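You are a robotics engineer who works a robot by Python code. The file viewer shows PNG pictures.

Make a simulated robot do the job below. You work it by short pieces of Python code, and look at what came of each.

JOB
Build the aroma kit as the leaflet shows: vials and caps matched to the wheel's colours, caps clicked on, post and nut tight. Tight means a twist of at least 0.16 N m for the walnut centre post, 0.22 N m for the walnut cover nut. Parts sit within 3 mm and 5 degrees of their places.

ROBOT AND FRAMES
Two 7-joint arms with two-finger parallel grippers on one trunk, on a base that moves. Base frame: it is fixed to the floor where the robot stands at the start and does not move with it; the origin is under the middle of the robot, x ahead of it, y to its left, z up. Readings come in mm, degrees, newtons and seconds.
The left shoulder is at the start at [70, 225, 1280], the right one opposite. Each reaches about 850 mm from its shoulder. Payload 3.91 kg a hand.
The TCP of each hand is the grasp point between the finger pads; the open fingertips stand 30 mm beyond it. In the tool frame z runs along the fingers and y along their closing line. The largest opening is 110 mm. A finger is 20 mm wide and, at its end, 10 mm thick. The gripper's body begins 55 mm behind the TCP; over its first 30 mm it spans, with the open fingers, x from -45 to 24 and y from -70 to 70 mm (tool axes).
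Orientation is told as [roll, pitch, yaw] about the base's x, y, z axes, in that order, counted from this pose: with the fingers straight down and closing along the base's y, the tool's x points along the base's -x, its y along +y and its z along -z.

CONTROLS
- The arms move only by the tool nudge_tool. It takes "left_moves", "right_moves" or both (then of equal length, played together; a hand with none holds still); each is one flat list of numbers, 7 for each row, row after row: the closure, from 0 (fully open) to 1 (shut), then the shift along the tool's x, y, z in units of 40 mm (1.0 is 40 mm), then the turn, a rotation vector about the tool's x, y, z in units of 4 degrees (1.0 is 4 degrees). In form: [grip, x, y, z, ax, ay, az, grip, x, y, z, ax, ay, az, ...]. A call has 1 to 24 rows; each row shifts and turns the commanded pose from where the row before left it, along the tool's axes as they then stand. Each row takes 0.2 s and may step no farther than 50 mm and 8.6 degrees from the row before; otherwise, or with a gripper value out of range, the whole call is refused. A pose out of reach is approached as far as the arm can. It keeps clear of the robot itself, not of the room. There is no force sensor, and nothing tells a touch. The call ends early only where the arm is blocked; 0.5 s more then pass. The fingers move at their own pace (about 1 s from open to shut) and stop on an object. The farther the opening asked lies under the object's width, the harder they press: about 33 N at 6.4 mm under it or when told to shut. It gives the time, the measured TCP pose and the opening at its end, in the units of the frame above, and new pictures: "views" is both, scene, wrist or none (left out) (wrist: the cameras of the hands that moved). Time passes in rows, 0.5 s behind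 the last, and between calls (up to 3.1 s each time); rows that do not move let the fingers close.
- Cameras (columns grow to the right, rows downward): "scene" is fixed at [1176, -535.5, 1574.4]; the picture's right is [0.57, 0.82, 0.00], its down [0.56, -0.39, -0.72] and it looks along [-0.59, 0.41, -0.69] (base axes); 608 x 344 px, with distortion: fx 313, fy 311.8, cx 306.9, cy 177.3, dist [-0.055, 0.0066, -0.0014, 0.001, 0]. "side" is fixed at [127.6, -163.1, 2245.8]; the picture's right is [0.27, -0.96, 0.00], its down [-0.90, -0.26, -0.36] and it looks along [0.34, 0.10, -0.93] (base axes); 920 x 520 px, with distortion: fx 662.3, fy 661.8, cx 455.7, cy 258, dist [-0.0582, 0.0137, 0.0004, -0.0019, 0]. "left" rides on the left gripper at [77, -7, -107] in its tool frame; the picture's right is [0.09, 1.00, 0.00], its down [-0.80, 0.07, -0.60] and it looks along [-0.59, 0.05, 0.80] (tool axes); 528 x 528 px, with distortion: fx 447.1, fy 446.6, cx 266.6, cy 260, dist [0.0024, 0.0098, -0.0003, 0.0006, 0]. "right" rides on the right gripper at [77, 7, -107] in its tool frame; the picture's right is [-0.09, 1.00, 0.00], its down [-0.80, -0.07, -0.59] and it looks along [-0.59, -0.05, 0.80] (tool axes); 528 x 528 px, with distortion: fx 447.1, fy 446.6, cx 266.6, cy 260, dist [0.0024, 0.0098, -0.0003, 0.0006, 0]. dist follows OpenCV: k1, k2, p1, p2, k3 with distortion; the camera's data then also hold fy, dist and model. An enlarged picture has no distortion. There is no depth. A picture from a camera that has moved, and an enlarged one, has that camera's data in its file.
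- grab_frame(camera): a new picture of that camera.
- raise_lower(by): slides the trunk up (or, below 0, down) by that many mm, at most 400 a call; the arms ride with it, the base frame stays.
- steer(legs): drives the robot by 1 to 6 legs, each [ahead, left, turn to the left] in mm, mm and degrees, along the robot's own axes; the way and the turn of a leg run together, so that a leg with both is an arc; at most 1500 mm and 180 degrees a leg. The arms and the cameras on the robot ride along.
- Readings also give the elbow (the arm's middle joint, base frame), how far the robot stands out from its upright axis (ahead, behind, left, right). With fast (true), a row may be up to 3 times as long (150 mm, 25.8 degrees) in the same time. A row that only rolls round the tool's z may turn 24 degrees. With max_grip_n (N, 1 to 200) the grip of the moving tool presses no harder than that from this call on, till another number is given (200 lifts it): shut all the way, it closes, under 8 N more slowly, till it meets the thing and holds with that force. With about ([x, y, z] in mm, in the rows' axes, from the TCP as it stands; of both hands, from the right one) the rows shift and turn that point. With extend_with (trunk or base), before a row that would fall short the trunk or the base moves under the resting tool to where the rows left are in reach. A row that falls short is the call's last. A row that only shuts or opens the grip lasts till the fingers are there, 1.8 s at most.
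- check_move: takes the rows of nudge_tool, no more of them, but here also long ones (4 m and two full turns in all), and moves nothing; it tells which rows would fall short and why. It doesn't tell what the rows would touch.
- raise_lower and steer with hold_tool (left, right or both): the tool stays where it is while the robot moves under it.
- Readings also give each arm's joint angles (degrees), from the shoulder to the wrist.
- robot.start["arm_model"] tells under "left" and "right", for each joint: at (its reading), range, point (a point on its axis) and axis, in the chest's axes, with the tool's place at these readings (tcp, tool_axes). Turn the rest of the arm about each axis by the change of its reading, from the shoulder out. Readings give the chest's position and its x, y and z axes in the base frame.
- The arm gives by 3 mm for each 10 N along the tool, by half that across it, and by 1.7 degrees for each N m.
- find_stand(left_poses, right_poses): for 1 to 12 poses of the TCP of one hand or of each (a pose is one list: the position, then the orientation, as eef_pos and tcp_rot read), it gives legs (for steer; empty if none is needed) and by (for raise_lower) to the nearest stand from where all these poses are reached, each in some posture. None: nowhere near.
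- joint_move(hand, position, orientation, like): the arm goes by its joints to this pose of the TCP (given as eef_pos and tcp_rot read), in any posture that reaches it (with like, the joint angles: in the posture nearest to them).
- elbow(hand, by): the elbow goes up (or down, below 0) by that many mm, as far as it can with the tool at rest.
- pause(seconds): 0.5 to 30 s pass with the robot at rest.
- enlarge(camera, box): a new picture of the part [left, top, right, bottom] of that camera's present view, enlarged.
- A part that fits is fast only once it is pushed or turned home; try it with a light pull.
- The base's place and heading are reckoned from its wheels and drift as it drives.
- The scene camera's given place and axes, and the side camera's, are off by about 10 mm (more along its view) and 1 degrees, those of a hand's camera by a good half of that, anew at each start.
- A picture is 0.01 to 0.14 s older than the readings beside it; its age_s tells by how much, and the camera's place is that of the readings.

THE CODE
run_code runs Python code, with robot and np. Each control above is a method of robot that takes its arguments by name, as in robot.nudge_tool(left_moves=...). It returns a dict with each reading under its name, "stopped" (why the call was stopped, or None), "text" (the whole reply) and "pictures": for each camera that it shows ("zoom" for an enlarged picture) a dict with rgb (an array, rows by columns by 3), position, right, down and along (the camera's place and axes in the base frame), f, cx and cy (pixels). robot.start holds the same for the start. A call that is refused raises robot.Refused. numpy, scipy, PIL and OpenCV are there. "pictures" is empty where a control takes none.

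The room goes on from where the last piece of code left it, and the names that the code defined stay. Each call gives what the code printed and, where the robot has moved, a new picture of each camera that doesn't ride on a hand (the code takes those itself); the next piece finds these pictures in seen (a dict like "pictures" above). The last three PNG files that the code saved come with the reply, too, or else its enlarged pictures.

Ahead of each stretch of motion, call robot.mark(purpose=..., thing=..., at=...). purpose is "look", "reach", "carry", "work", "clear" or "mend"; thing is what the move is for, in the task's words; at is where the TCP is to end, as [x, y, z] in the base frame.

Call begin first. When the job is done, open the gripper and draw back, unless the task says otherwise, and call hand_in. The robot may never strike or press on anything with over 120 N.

Request:
begin()

```text
The code runs in /workdir/runs/start0.
t: 0.0
left_eef_pos: [380.2, 453.0, 1126.6]
left_tcp_rot: [-0.2, 0.1, 0.0]
left_width: 110.1
left_joint angles: [0.5, 127.9, -7.6, 112.0, -67.7, 32.2, 115.8]
left_elbow: [85.3, 462.3, 1464.4]
right_eef_pos: [470.9, -223.9, 1138.2]
right_tcp_rot: [-0.1, 0.1, -0.1]
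right_width: 109.9
right_joint angles: [-33.2, 146.3, 36.6, 108.9, -61.4, 37.2, 152.8]
right_elbow: [224.6, -380.7, 1485.1]
trunk travel left (down, up): [-775.0, 165.0]
robot x, y, heading: [-3.2, -0.7, -0.2]
stands out: [522.0, 265.0, 539.0, 459.0]
chest position: [5.4, 2.1, 1279.3]
chest axes: [[1.0, 0.0, -0.0033], [0.0, 1.0, -0.0009], [0.0033, 0.0009, 1.0]]
at 0 s; pictures: scene, side
```

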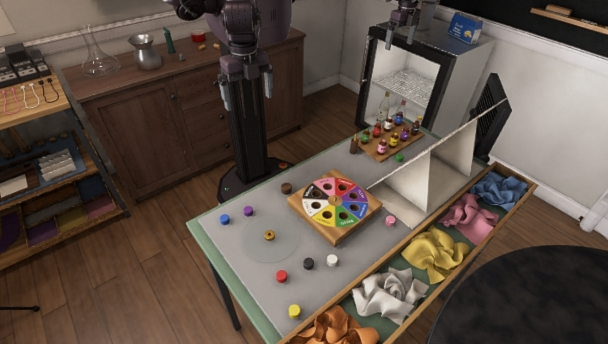

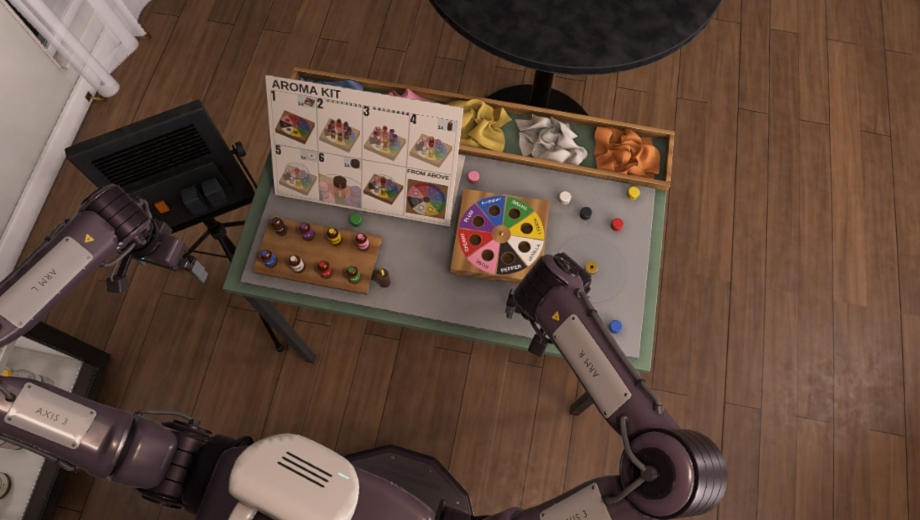

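```python
from PIL import Image
import cv2
print(robot.start.keys())
print(robot.start['arm_model'])
def save(p,name):
    Image.fromarray(np.asarray(p['rgb']).astype('uint8')).save(name)
def zoom(cam,box,name):
    r=robot.enlarge(camera=cam,box=box)
    p=r['pictures']['zoom']; save(p,name); return p
z1=zoom('side',[260,70,470,230],'z1.png')
print({k:v for k,v in z1.items() if k!='rgb'}, z1['rgb'].shape)
z2=zoom('side',[262,80,372,160],'z2.png')
z3=zoom('side',[355,90,465,170],'z3.png')
```

```text
dict_keys(['stopped', 'text', 't', 'left_eef_pos', 'left_tcp_rot', 'left_width', 'left_joint angles', 'left_elbow', 'right_eef_pos', 'right_tcp_rot', 'right_width', 'right_joint angles', 'right_elbow', 'trunk travel left (down, up)', 'robot x, y, heading', 'stands out', 'chest position', 'chest axes', 'pictures', 'arm_model'])
{'left': {'at': [0.52, 127.94, -7.63, 112.0, -67.68, 32.24, 115.76], 'range': [[-66.0, 170.0], [-23.0, 147.0], [-147.0, 147.0], [2.0, 144.0], [-84.0, 84.0], [-115.0, 115.0], [-172.0, 172.0]], 'point': [[65.8, 153.9, 0.5], [65.8, 223.9, 0.6], [65.1, 294.8, 56.0], [83.4, 461.9, 183.4], [353.7, 414.7, 104.0], [371.4, 450.7, 40.7], [371.7, 450.8, -14.3]], 'axis': [[0.0, -1.0, -0.0009], [0.9999, 0.0, 0.0123], [0.0076, -0.7881, -0.6155], [-0.1232, 0.6101, -0.7827], [-0.3647, -0.7613, -0.5361], [-0.9006, 0.4347, -0.0047], [-0.0056, -0.0008, 1.0]], 'slides': [False, False, False, False, False, False, False], 'tcp': [372.5, 450.9, -149.3], 'tool_axes': [[-1.0, 0.0, -0.0056], [0.0, 1.0, 0.0008], [0.0056, 0.0008, -1.0]]}, 'right': {'at': [-33.24, 146.33, 36.61, 108.87, -61.45, 37.16, 152.77], 'range': [[-66.0, 170.0], [-23.0, 147.0], [-147.0, 147.0], [2.0, 144.0], [-84.0, 84.0], [-115.0, 115.0], [-172.0, 172.0]], 'point': [[65.8, -156.1, 0.3], [65.8, -226.1, 0.2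], [106.6, -276.1, 63.0], [219.0, -382.7, 206.1], [421.4, -205.0, 110.8], [462.0, -225.7, 51.3], [462.3, -225.6, -3.7]], 'axis': [[0.0, -1.0, -0.0009], [-0.8382, -0.0005, 0.5454], [0.4539, -0.555, 0.6971], [-0.2571, 0.6675, 0.6988], [0.7054, -0.3647, 0.6078], [0.4574, 0.8893, 0.0028], [0.0054, 0.0003, -1.0]], 'slides': [False, False, False, False, False, False, False], 'tcp': [463.0, -225.6, -138.7], 'tool_axes': [[-1.0, -0.0002, -0.0054], [-0.0002, 1.0, 0.0003], [0.0054, 0.0003, -1.0]]}}
{'position': array([ 127.6, -163.1, 2245.8]), 'right': array([ 0.2742, -0.9617,  0.    ]), 'down': array([-0.8989, -0.2563, -0.3553]), 'along': array([ 0.3417,  0.0974, -0.9348]), 'f': 2117.8, 'cx': 752.1, 'cy': 606.9, 'age_s': 0.027} (518, 920, 3)
at 0 s; pictures: z1.png, z2.png, z3.png
```

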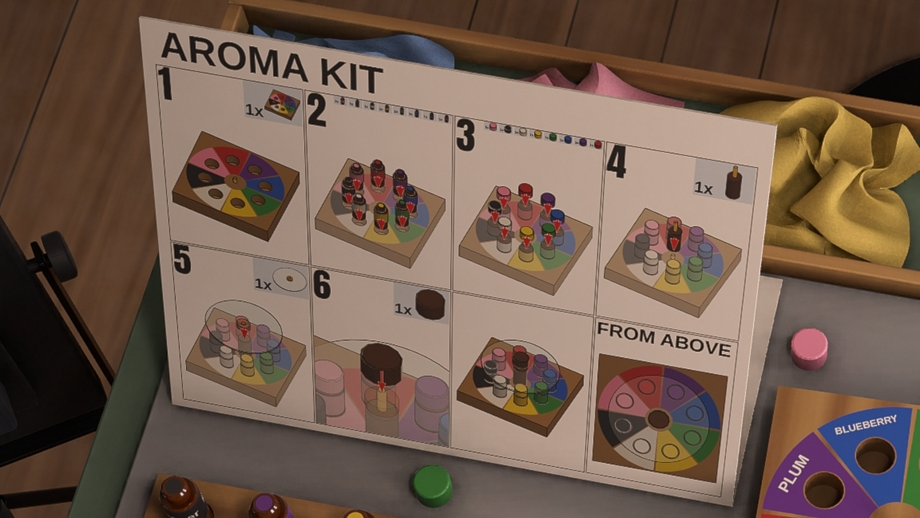

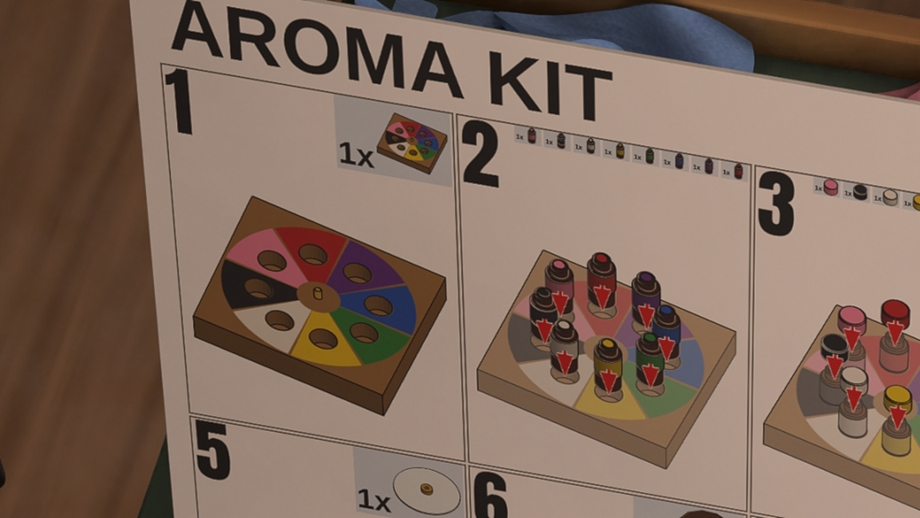

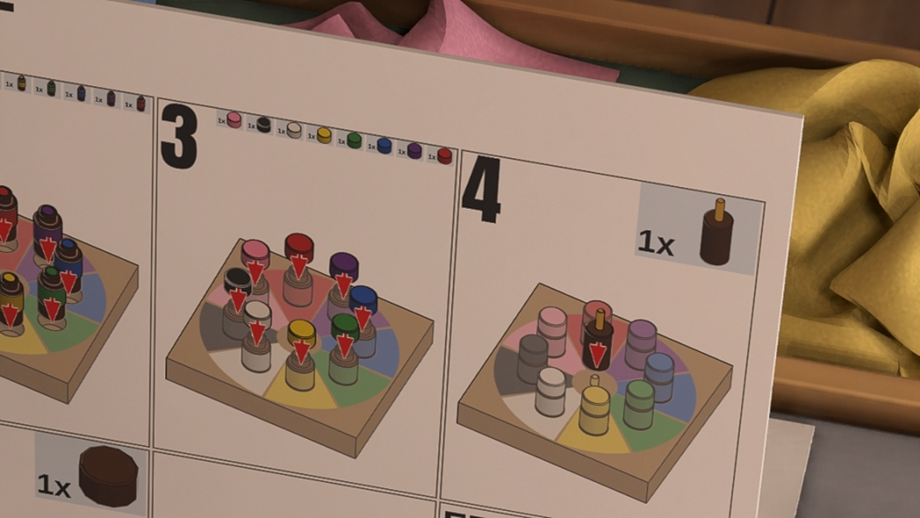

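```python
z1=zoom('side',[270,140,380,215],'z1.png')
z2=zoom('side',[245,195,400,295],'z2.png')
z3=zoom('side',[435,165,660,345],'z3.png')
```

```text
at 0 s; pictures: z1.png, z2.png, z3.png
```

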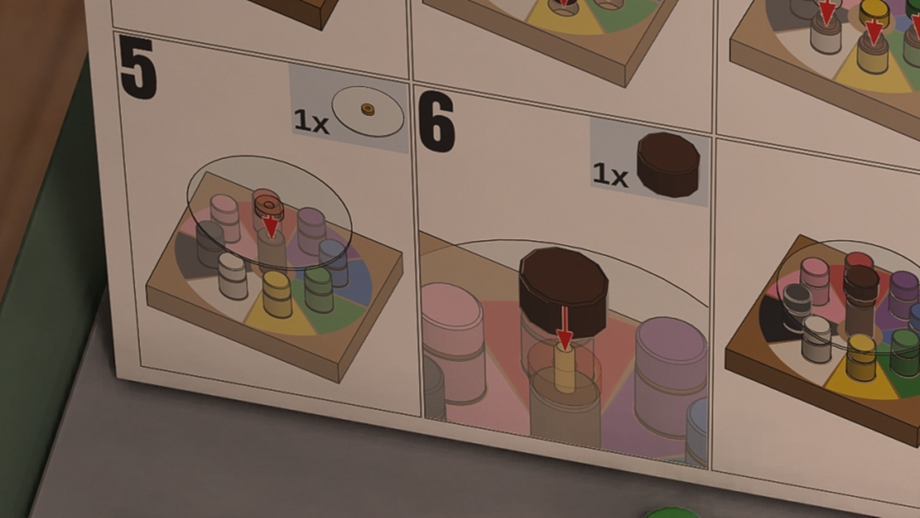

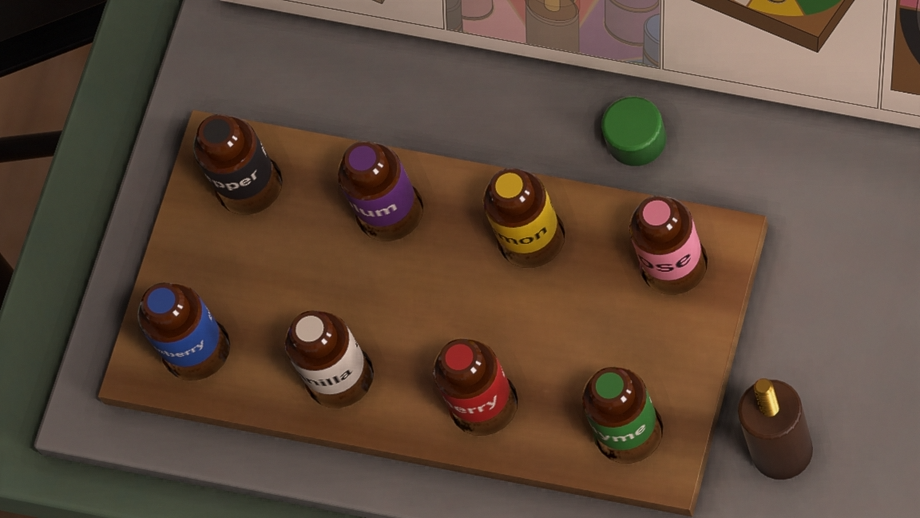

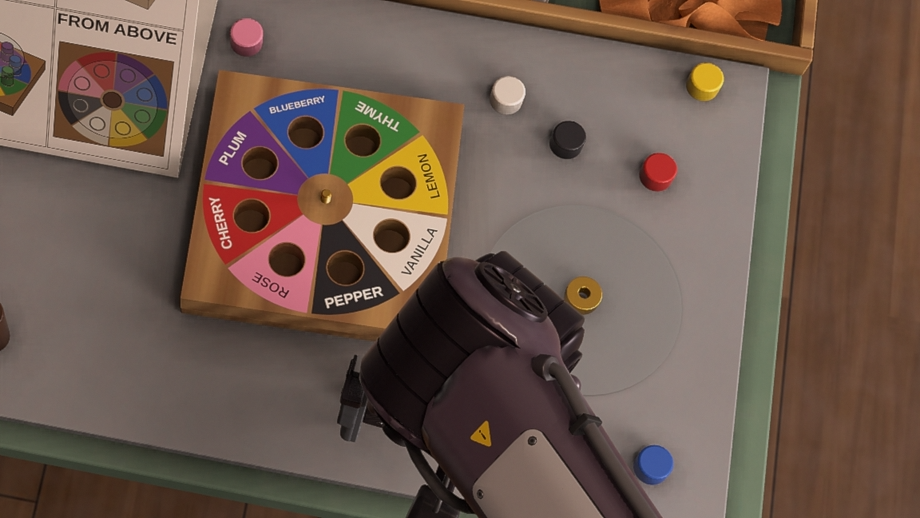

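```python
z1=zoom('scene',[335,95,435,170],'z1.png')
z2=zoom('scene',[275,165,405,250],'z2.png')
z3=zoom('scene',[205,175,345,325],'z3.png')
```

```text
at 0 s; pictures: z1.png, z2.png, z3.png
```

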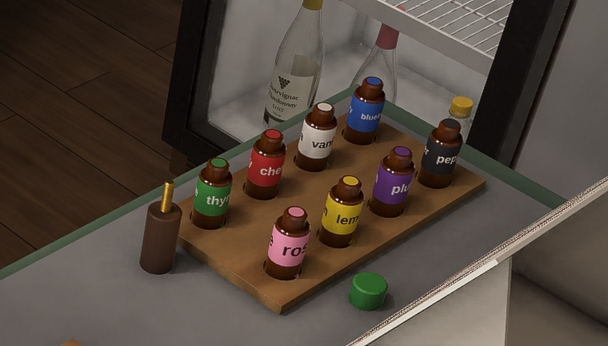

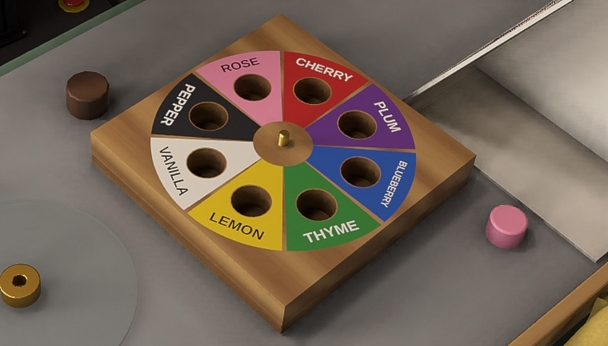

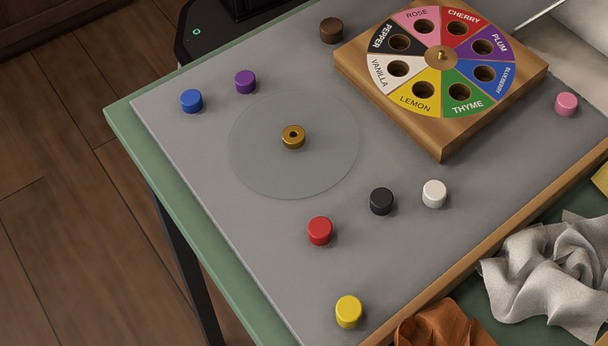

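```python
L0=robot.grab_frame(camera='left')['pictures']['left']
R0=robot.grab_frame(camera='right')['pictures']['right']
save(L0,'l.png'); save(R0,'r.png')
for p in (L0,R0): print({k:v for k,v in p.items() if k!='rgb'})
for k,p in robot.start['pictures'].items(): print(k,{k:v for k,v in p.items() if k!='rgb'})
```

```text
{'position': array([ 302.1,  445.8, 1234.6]), 'right': array([-0.0874,  0.9962, -0.0015]), 'down': array([0.801 , 0.0712, 0.5944]), 'along': array([ 0.5923,  0.0507, -0.8041]), 'f': 447.1, 'cx': 266.6, 'cy': 260.0, 'fy': 446.6, 'dist': array([ 0.0024,  0.0098, -0.0003,  0.0006,  0.    ]), 'model': 'radial', 'age_s': 0.032}
{'position': array([ 393.1, -216.4, 1244.4]), 'right': array([8.650e-02, 9.962e-01, 1.000e-04]), 'down': array([ 0.8011, -0.0697,  0.5945]), 'along': array([ 0.5923, -0.0513, -0.8041]), 'f': 447.1, 'cx': 266.6, 'cy': 260.0, 'fy': 446.6, 'dist': array([ 0.0024,  0.0098, -0.0003,  0.0006,  0.    ]), 'model': 'radial', 'age_s': 0.026}
scene {'position': array([1176. , -535.5, 1574.4]), 'right': array([0.572 , 0.8203, 0.    ]), 'down': array([ 0.5649, -0.3939, -0.725 ]), 'along': array([-0.5947,  0.4147, -0.6887]), 'f': 313.0, 'cx': 306.9, 'cy': 177.3, 'fy': 311.8, 'dist': array([-0.055 ,  0.0066, -0.0014,  0.001 ,  0.    ]), 'model': 'radial', 'age_s': 0.044}
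right {'position': array([ 393.1, -216.4, 1244.4]), 'right': array([8.650e-02, 9.962e-01, 1.000e-04]), 'down': array([ 0.8011, -0.0697,  0.5945]), 'along': array([ 0.5923, -0.0513, -0.8041]), 'f': 447.1, 'cx': 266.6, 'cy': 260.0, 'fy': 446.6, 'dist': array([ 0.0024,  0.0098, -0.0003,  0.0006,  0.    ]), 'model': 'radial', 'age_s': 0.026}
left {'position': array([ 302.1,  445.8, 1234.6]), 'right': array([-0.0874,  0.9962, -0.0015]), 'down': array([0.801 , 0.0712, 0.5944]), 'along': array([ 0.5923,  0.0507, -0.8041]), 'f': 447.1, 'cx': 266.6, 'cy': 260.0, 'fy': 446.6, 'dist': array([ 0.0024,  0.0098, -0.0003,  0.0006,  0.    ]), 'model': 'radial', 'age_s': 0.032}
side {'position': array([ 127.6, -163.1, 2245.8]), 'right': array([ 0.2742, -0.9617,  0.    ]), 'down': array([-0.8989, -0.2563, -0.3553]), 'along': array([ 0.3417,  0.0974, -0.9348]), 'f': 662.3, 'cx': 455.7, 'cy': 258.0, 'fy': 661.8, 'dist': array([-0.0582,  0.0137,  0.0004, -0.0019,  0.    ]), 'model': 'radial', 'age_s': 0.027}
at 0 s; pictures: l.png, r.png
```

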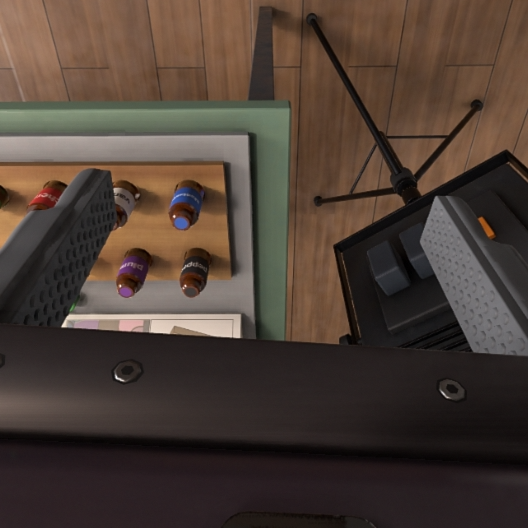

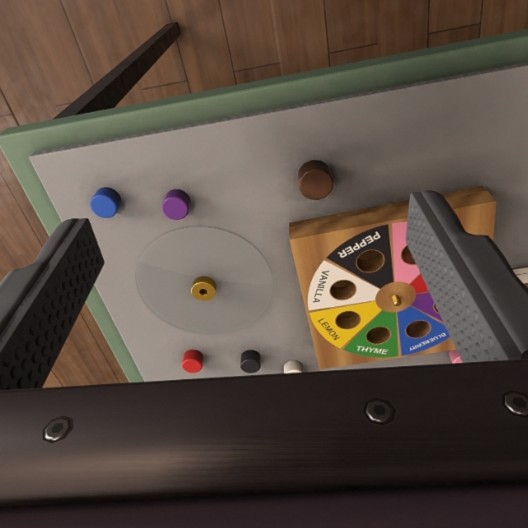

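```python
import pickle, os
from scipy.spatial.transform import Rotation as Rot
def Z(cam,cx,cy,half,name=None):
    W,H={'side':(920,520),'scene':(608,344),'left':(528,528),'right':(528,528)}[cam]
    hh=half*H/W
    p=robot.enlarge(camera=cam,box=[cx-half,cy-hh,cx+half,cy+hh])['pictures']['zoom']
    p=dict(p); p['cam']=cam
    if name: save(p,name)
    return p
def ray(p,u,v):
    if 'dist' in p:
        K=np.array([[p['f'],0,p['cx']],[0,p['fy'],p['cy']],[0,0,1]])
        x,y=cv2.undistortPoints(np.array([[[u,v]]],float),K,np.array(p['dist']))[0,0]
    else:
        x,y=(u-p['cx'])/p['f'],(v-p['cy'])/p['f']
    d=x*np.array(p['right'])+y*np.array(p['down'])+np.array(p['along'])
    return np.array(p['position'],float),d/np.linalg.norm(d)
def tri(rays):
    A=np.zeros((3,3));b=np.zeros(3)
    for o,d in rays:
        M=np.eye(3)-np.outer(d,d);A+=M;b+=M@o
    X=np.linalg.solve(A,b)
    return X,[round(float(np.linalg.norm(np.cross(X-o,d))),1) for o,d in rays]
S=robot.start['pictures']
for n,a,b,c in [('stud',(501,233),(331,198),(394,300)),('knob',(592,266),(269,234),(203,289)),('bluecap',(616,326),(224,218),(104,204))]:
    print(n,tri([ray(S['side'],*a),ray(S['scene'],*b),ray(S['right'],*c)]))
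for n,a,b,c in [('bluevial',(265,254),(400,113),(181,222)),('blackvial',(276,222),(418,122),(191,290))]:
    print(n,tri([ray(S['side'],*a),ray(S['scene'],*b),ray(S['left'],*c)]))
T={}
T['side_wheel']=Z('side',500,235,80,'a.png')
T['r_wheel']=Z('right',390,290,105,'b.png')
T['l_vials']=Z('left',150,230,100,'c.png')
```

```text
stud (array([ 705.43526784, -111.47518615,  897.60256213]), [8.8, 8.4, 4.4])
knob (array([ 696.76681844, -318.44790139,  870.35923799]), [2.9, 8.8, 7.2])
bluecap (array([ 578.947073  , -395.9301969 ,  872.93564107]), [5.4, 11.4, 12.1])
bluevial (array([510.06862908, 383.51849239, 906.07951141]), [5.8, 3.9, 6.0])
blackvial (array([590.5954419 , 391.76052495, 903.11048412]), [7.2, 4.1, 5.0])
at 0 s; pictures: a.png, b.png, c.png
```

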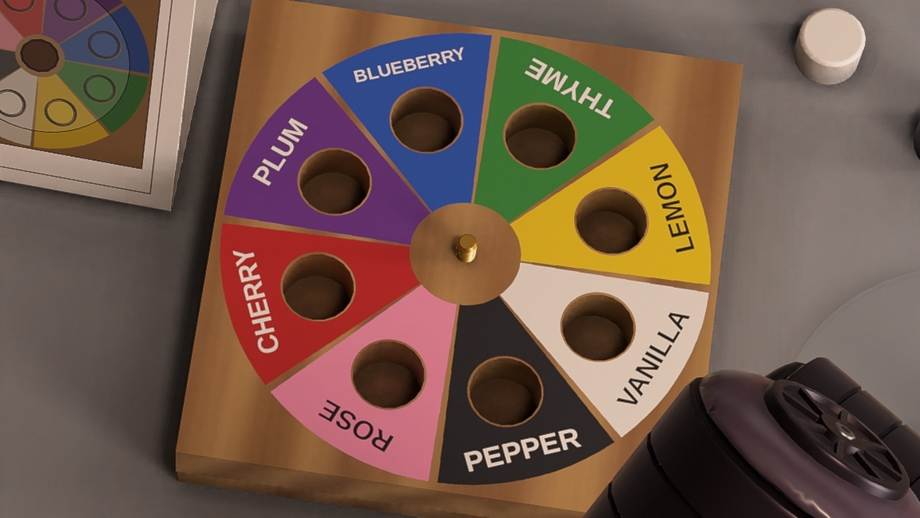

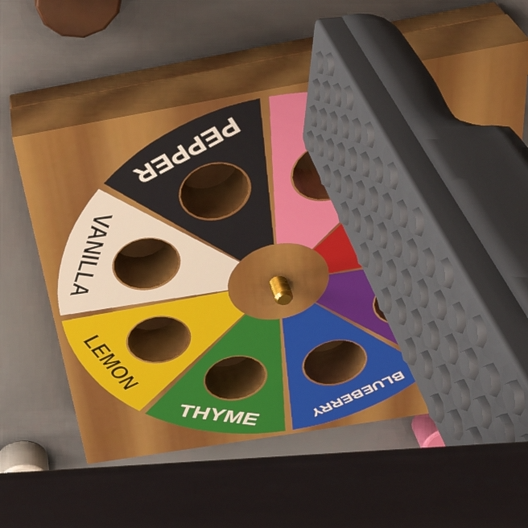

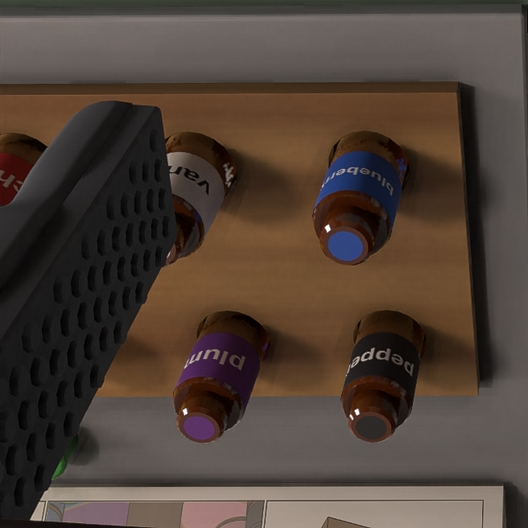

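```python
SZ={'side':(920,520),'scene':(608,344),'left':(528,528),'right':(528,528)}
def mosaic(cam,box,k=6.0):
    """pinhole mosaic of box (orig px) at k times"""
    W,H=SZ[cam]
    base=robot.grab_frame(camera=cam)['pictures'][cam]
    f=base['f']*k
    tw,th=W/k,H/k
    l,t,r,b=box
    pts=np.array([[l,t],[r,t],[l,b],[r,b],[(l+r)/2,t],[(l+r)/2,b],[l,(t+b)/2],[r,(t+b)/2]],float)
    K=np.array([[base['f'],0,base['cx']],[0,base['fy'],base['cy']],[0,0,1]])
    n=cv2.undistortPoints(pts[:,None,:],K,np.array(base['dist']))[:,0]
    x0,y0=n.min(0)*f; x1,y1=n.max(0)*f
    MW,MH=int(x1-x0),int(y1-y0)
    acc=np.zeros((MH,MW,3),np.float32); wt=np.zeros((MH,MW),np.float32)
    nx=max(1,int(np.ceil((r-l)/(tw*0.92)))); ny=max(1,int(np.ceil((b-t)/(th*0.92))))
    xs=np.linspace(l+tw/2,r-tw/2,nx) if nx>1 else [(l+r)/2]
    ys=np.linspace(t+th/2,b-th/2,ny) if ny>1 else [(t+b)/2]
    for cy in ys:
        for cx in xs:
            p=robot.enlarge(camera=cam,box=[float(cx-tw/2),float(cy-th/2),float(cx+tw/2),float(cy+th/2)])['pictures']['zoom']
            s=f/p['f']
            M=np.array([[s,0,-x0-s*p['cx']],[0,s,-y0-s*p['cy']]])
            im=np.asarray(p['rgb']).astype(np.float32)
            h,w=im.shape[:2]
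            ww=np.minimum.outer(np.minimum(np.arange(h),np.arange(h)[::-1]),np.minimum(np.arange(w),np.arange(w)[::-1])).astype(np.float32)
            ww=np.clip(ww-1,0,20)
            wi=cv2.warpAffine(ww,M,(MW,MH)); 
            acc+=cv2.warpAffine(im,M,(MW,MH),flags=cv2.INTER_CUBIC,borderMode=cv2.BORDER_REPLICATE)*wi[...,None]; wt+=wi
    img=(acc/np.maximum(wt,1e-6)[...,None]).clip(0,255).astype('uint8')
    return dict(rgb=img,f=f,cx=-x0,cy=-y0,cam=cam,**{k2:np.array(p[k2],float) for k2 in ('position','right','down','along')})
import time
t0=time.time()
M={}
M['side']=mosaic('side',[215,60,690,385]); print(time.time()-t0)
M['scene']=mosaic('scene',[180,90,520,344]); print(time.time()-t0)
M['right']=mosaic('right',[0,50,528,390],4); print(time.time()-t0)
M['left']=mosaic('left',[0,90,310,345],4); print(time.time()-t0)
for k in M: print(k,M[k]['rgb'].shape,M[k]['f'],M[k]['cx'],M[k]['cy'])
pickle.dump(M,open('M0.pkl','wb'))
save(M['scene'],'a.png'); save(M['right'],'b.png'); save(M['side'],'c.png')
```

```text
51.33591628074646
86.49425029754639
114.16068625450134
128.6184208393097
side (1976, 2886, 3) 3973.7999999999997 1459.0106848649066 1205.8956945128546
scene (1587, 2114, 3) 1878.0 783.5281138936671 538.8969459232561
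right (1360, 2107, 3) 1788.4 1065.192662885013 839.7469343063669
left (1020, 1238, 3) 1788.4 1065.1798447202677 680.075929223918
at 0 s; pictures: none, as the robot has not moved
```

```python
print(os.getcwd(), os.listdir('.'))
```

```text
/workdir/runs/start0 ['now.json', '.link', 'M0.pkl', 'r.png', '.new', 'a.png', '.mark', 'c.png', '.shown', 'z3.png', 'z1.png', 'l.png', 'printed.txt', 'pics', 'z2.png', 'b.png']
at 0 s; pictures: none, as the robot has not moved
```

View /workdir/runs/start0/a.png

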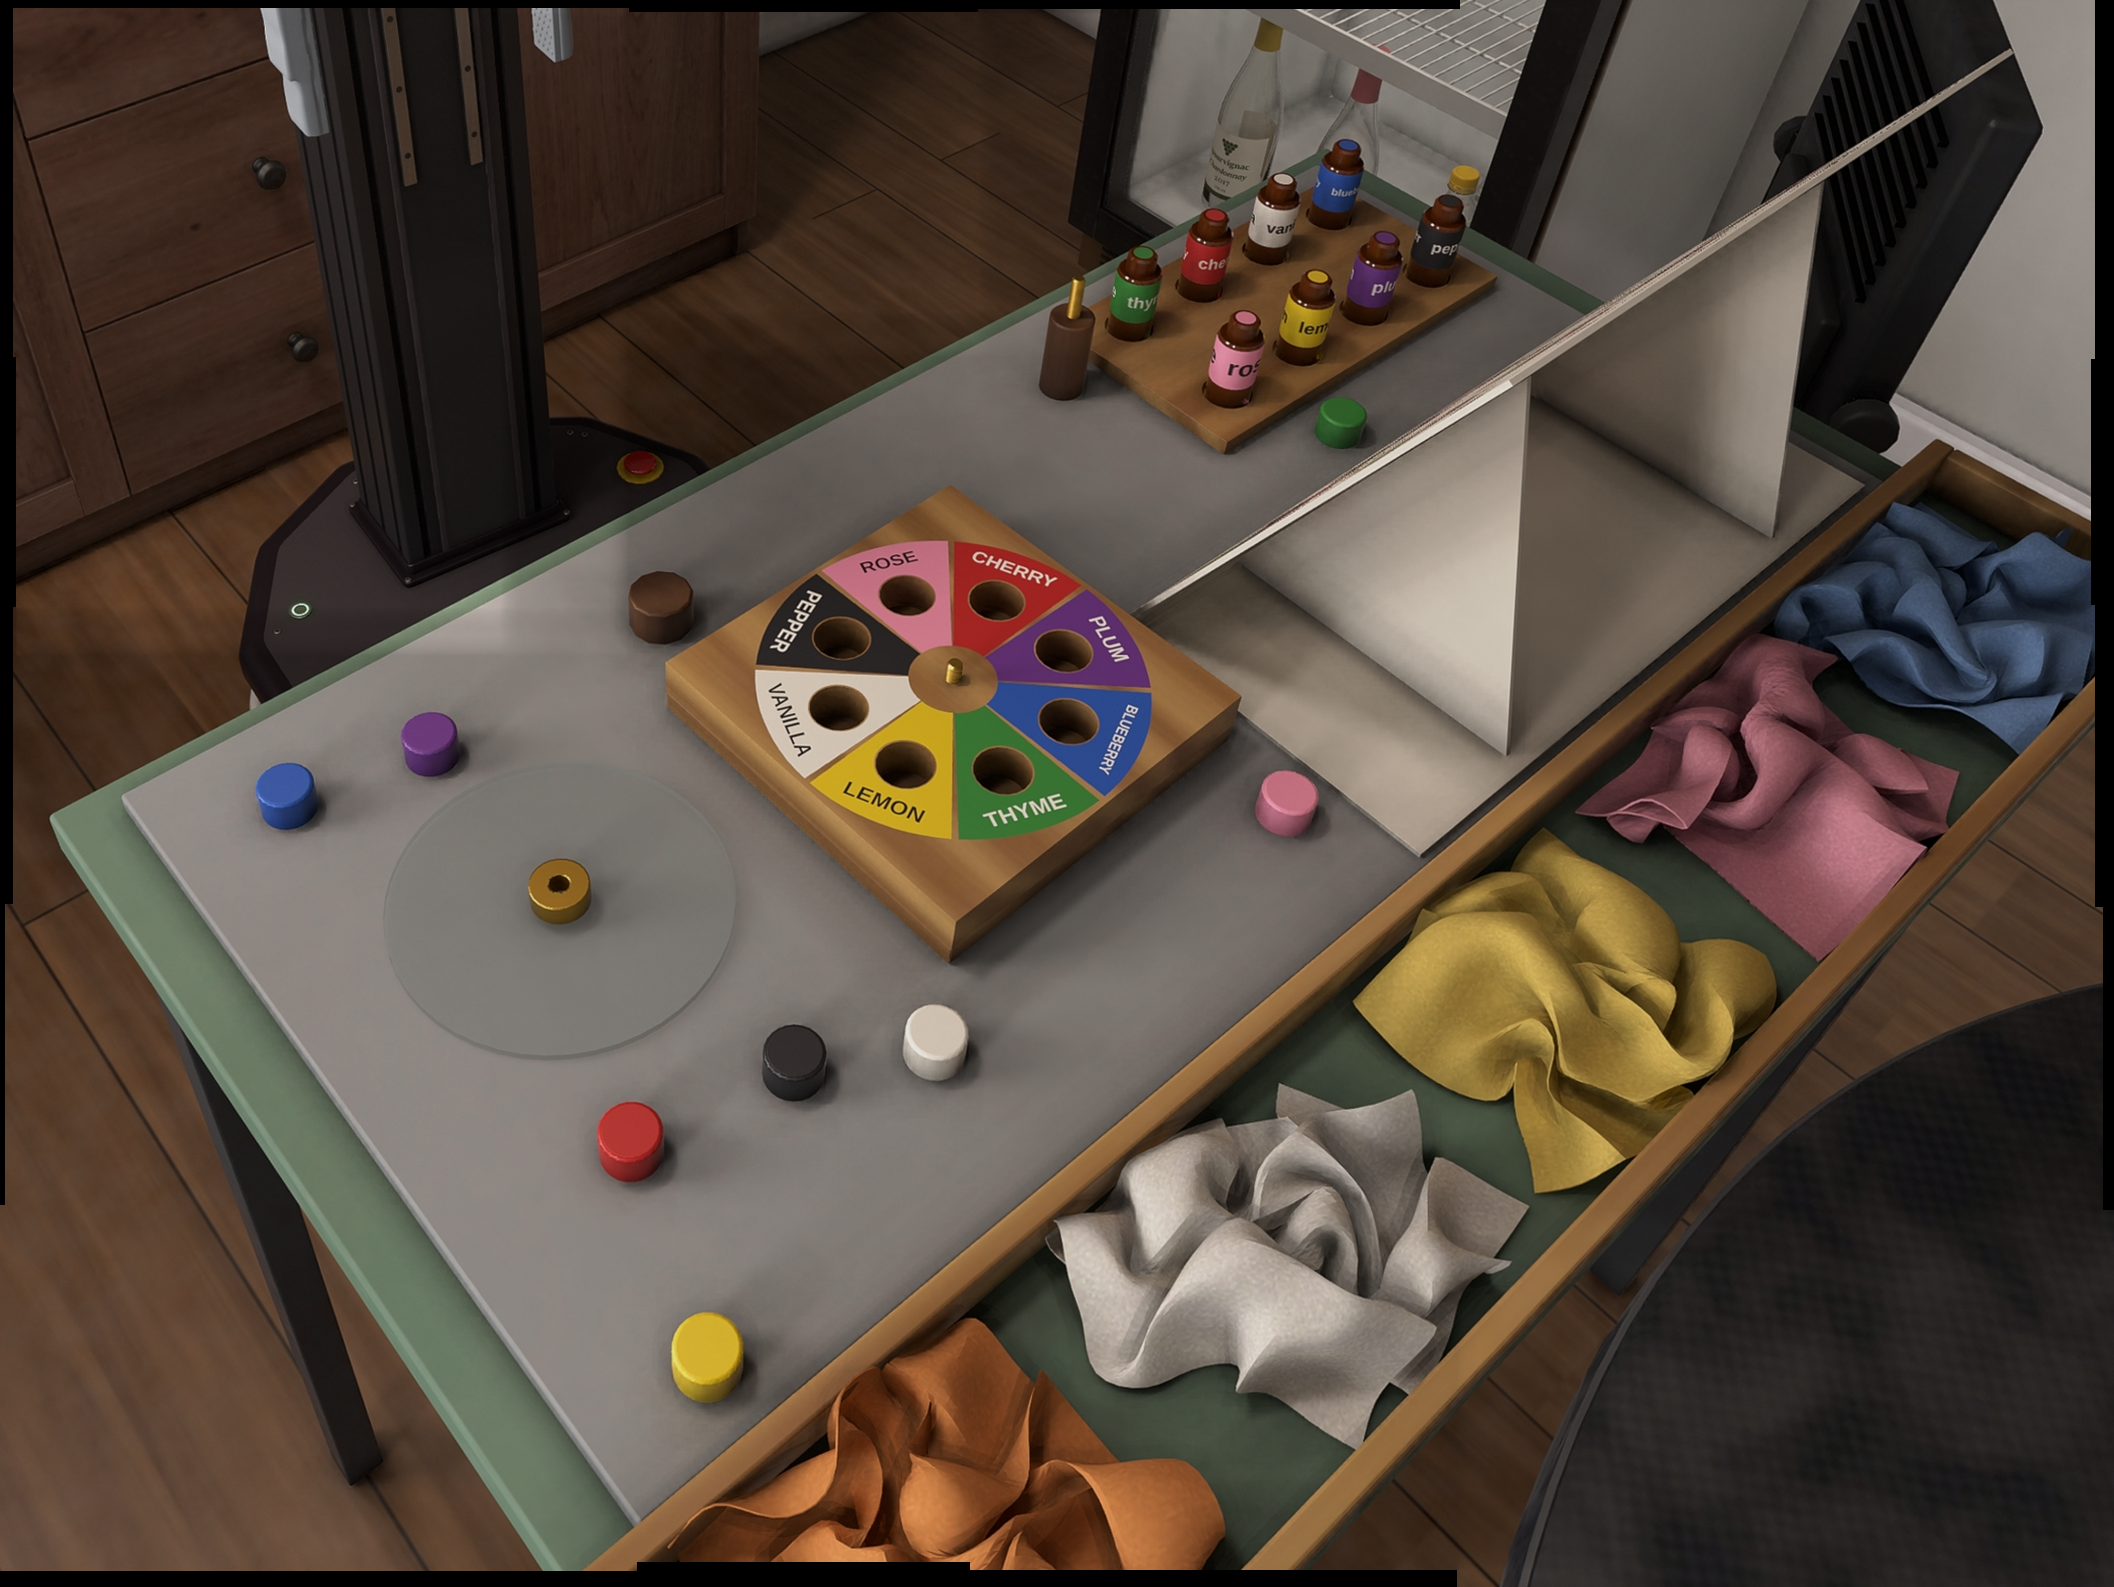

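View /workdir/runs/start0/b.png

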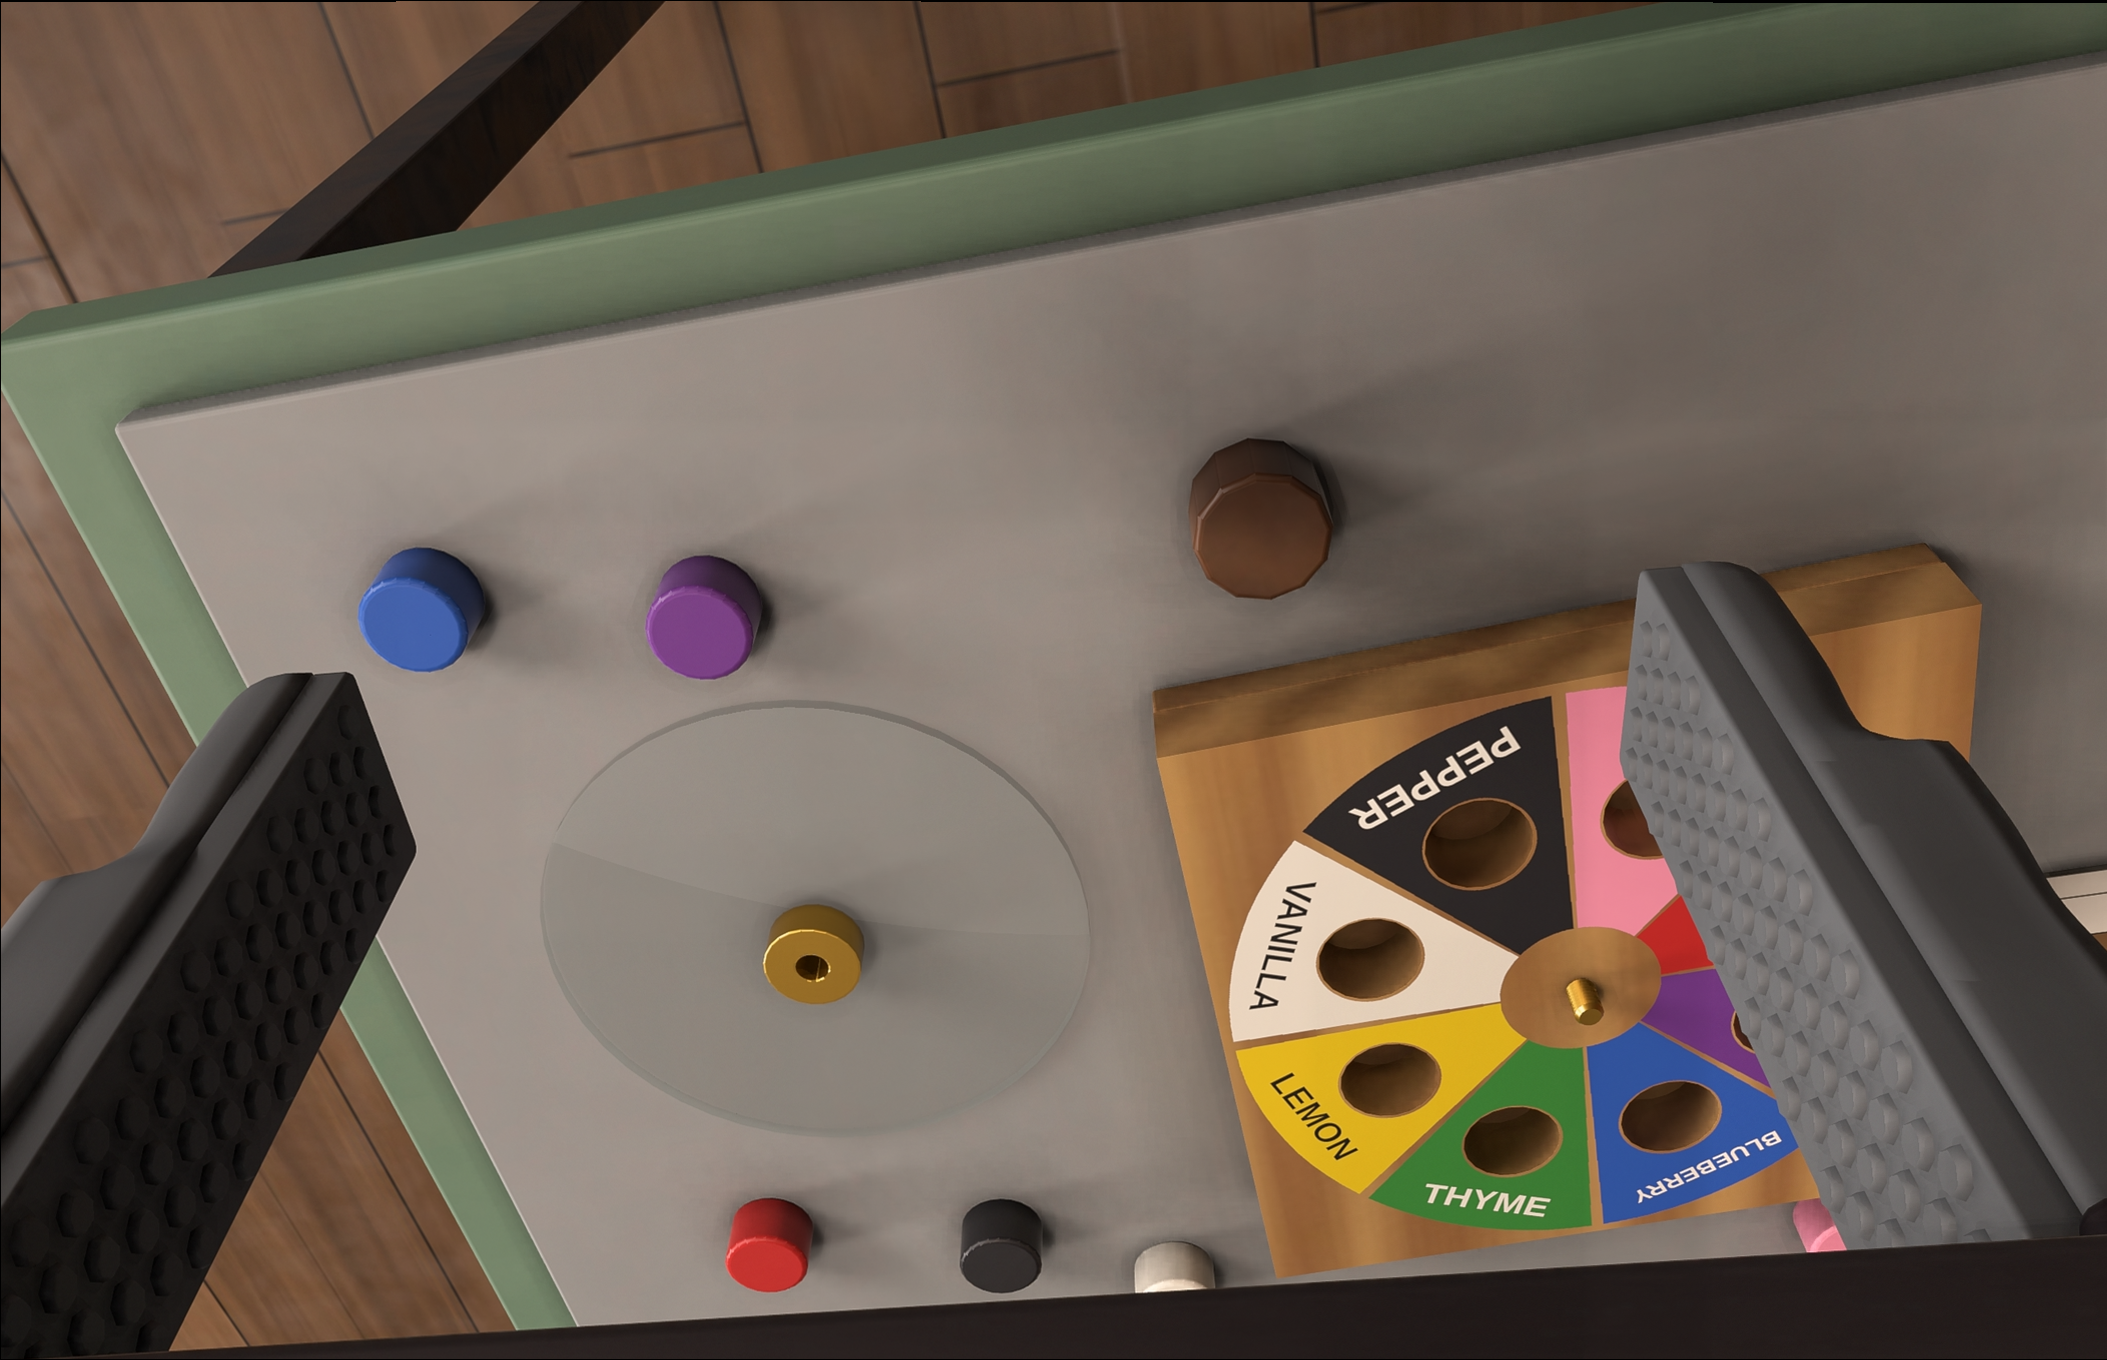

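View /workdir/runs/start0/c.png

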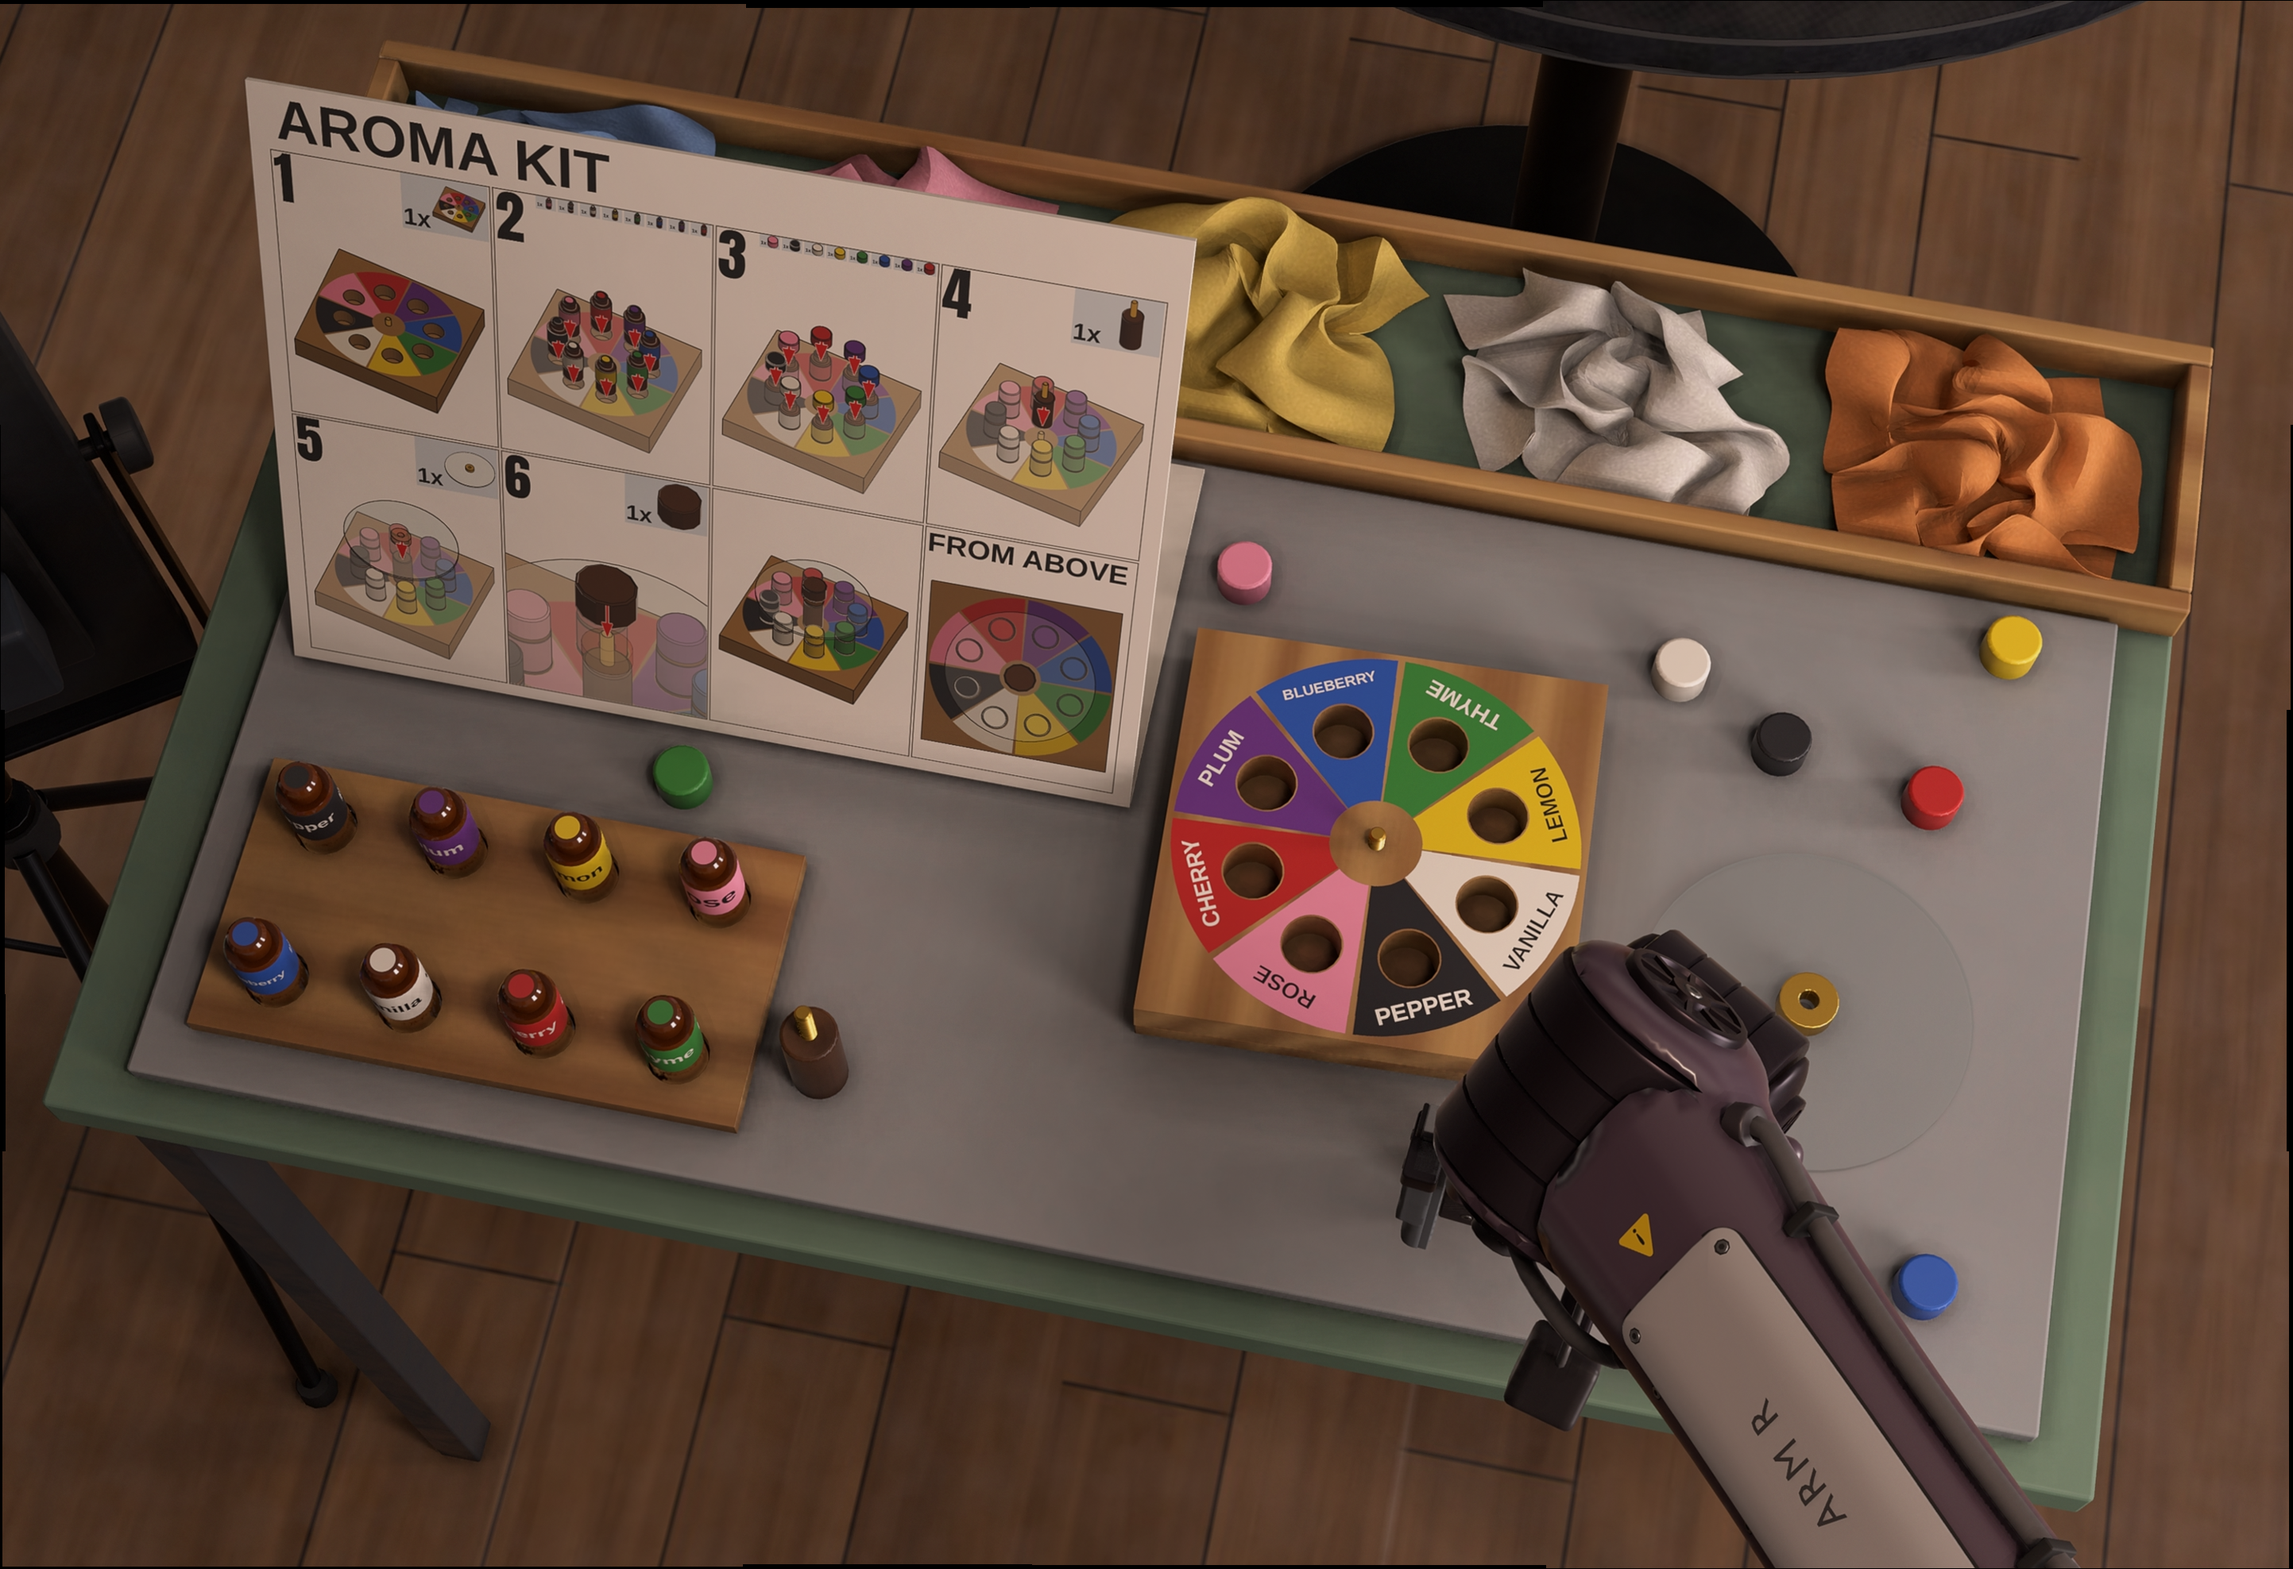

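```python
save(M['left'],'a.png')
```

```text
at 0 s; pictures: a.png
```

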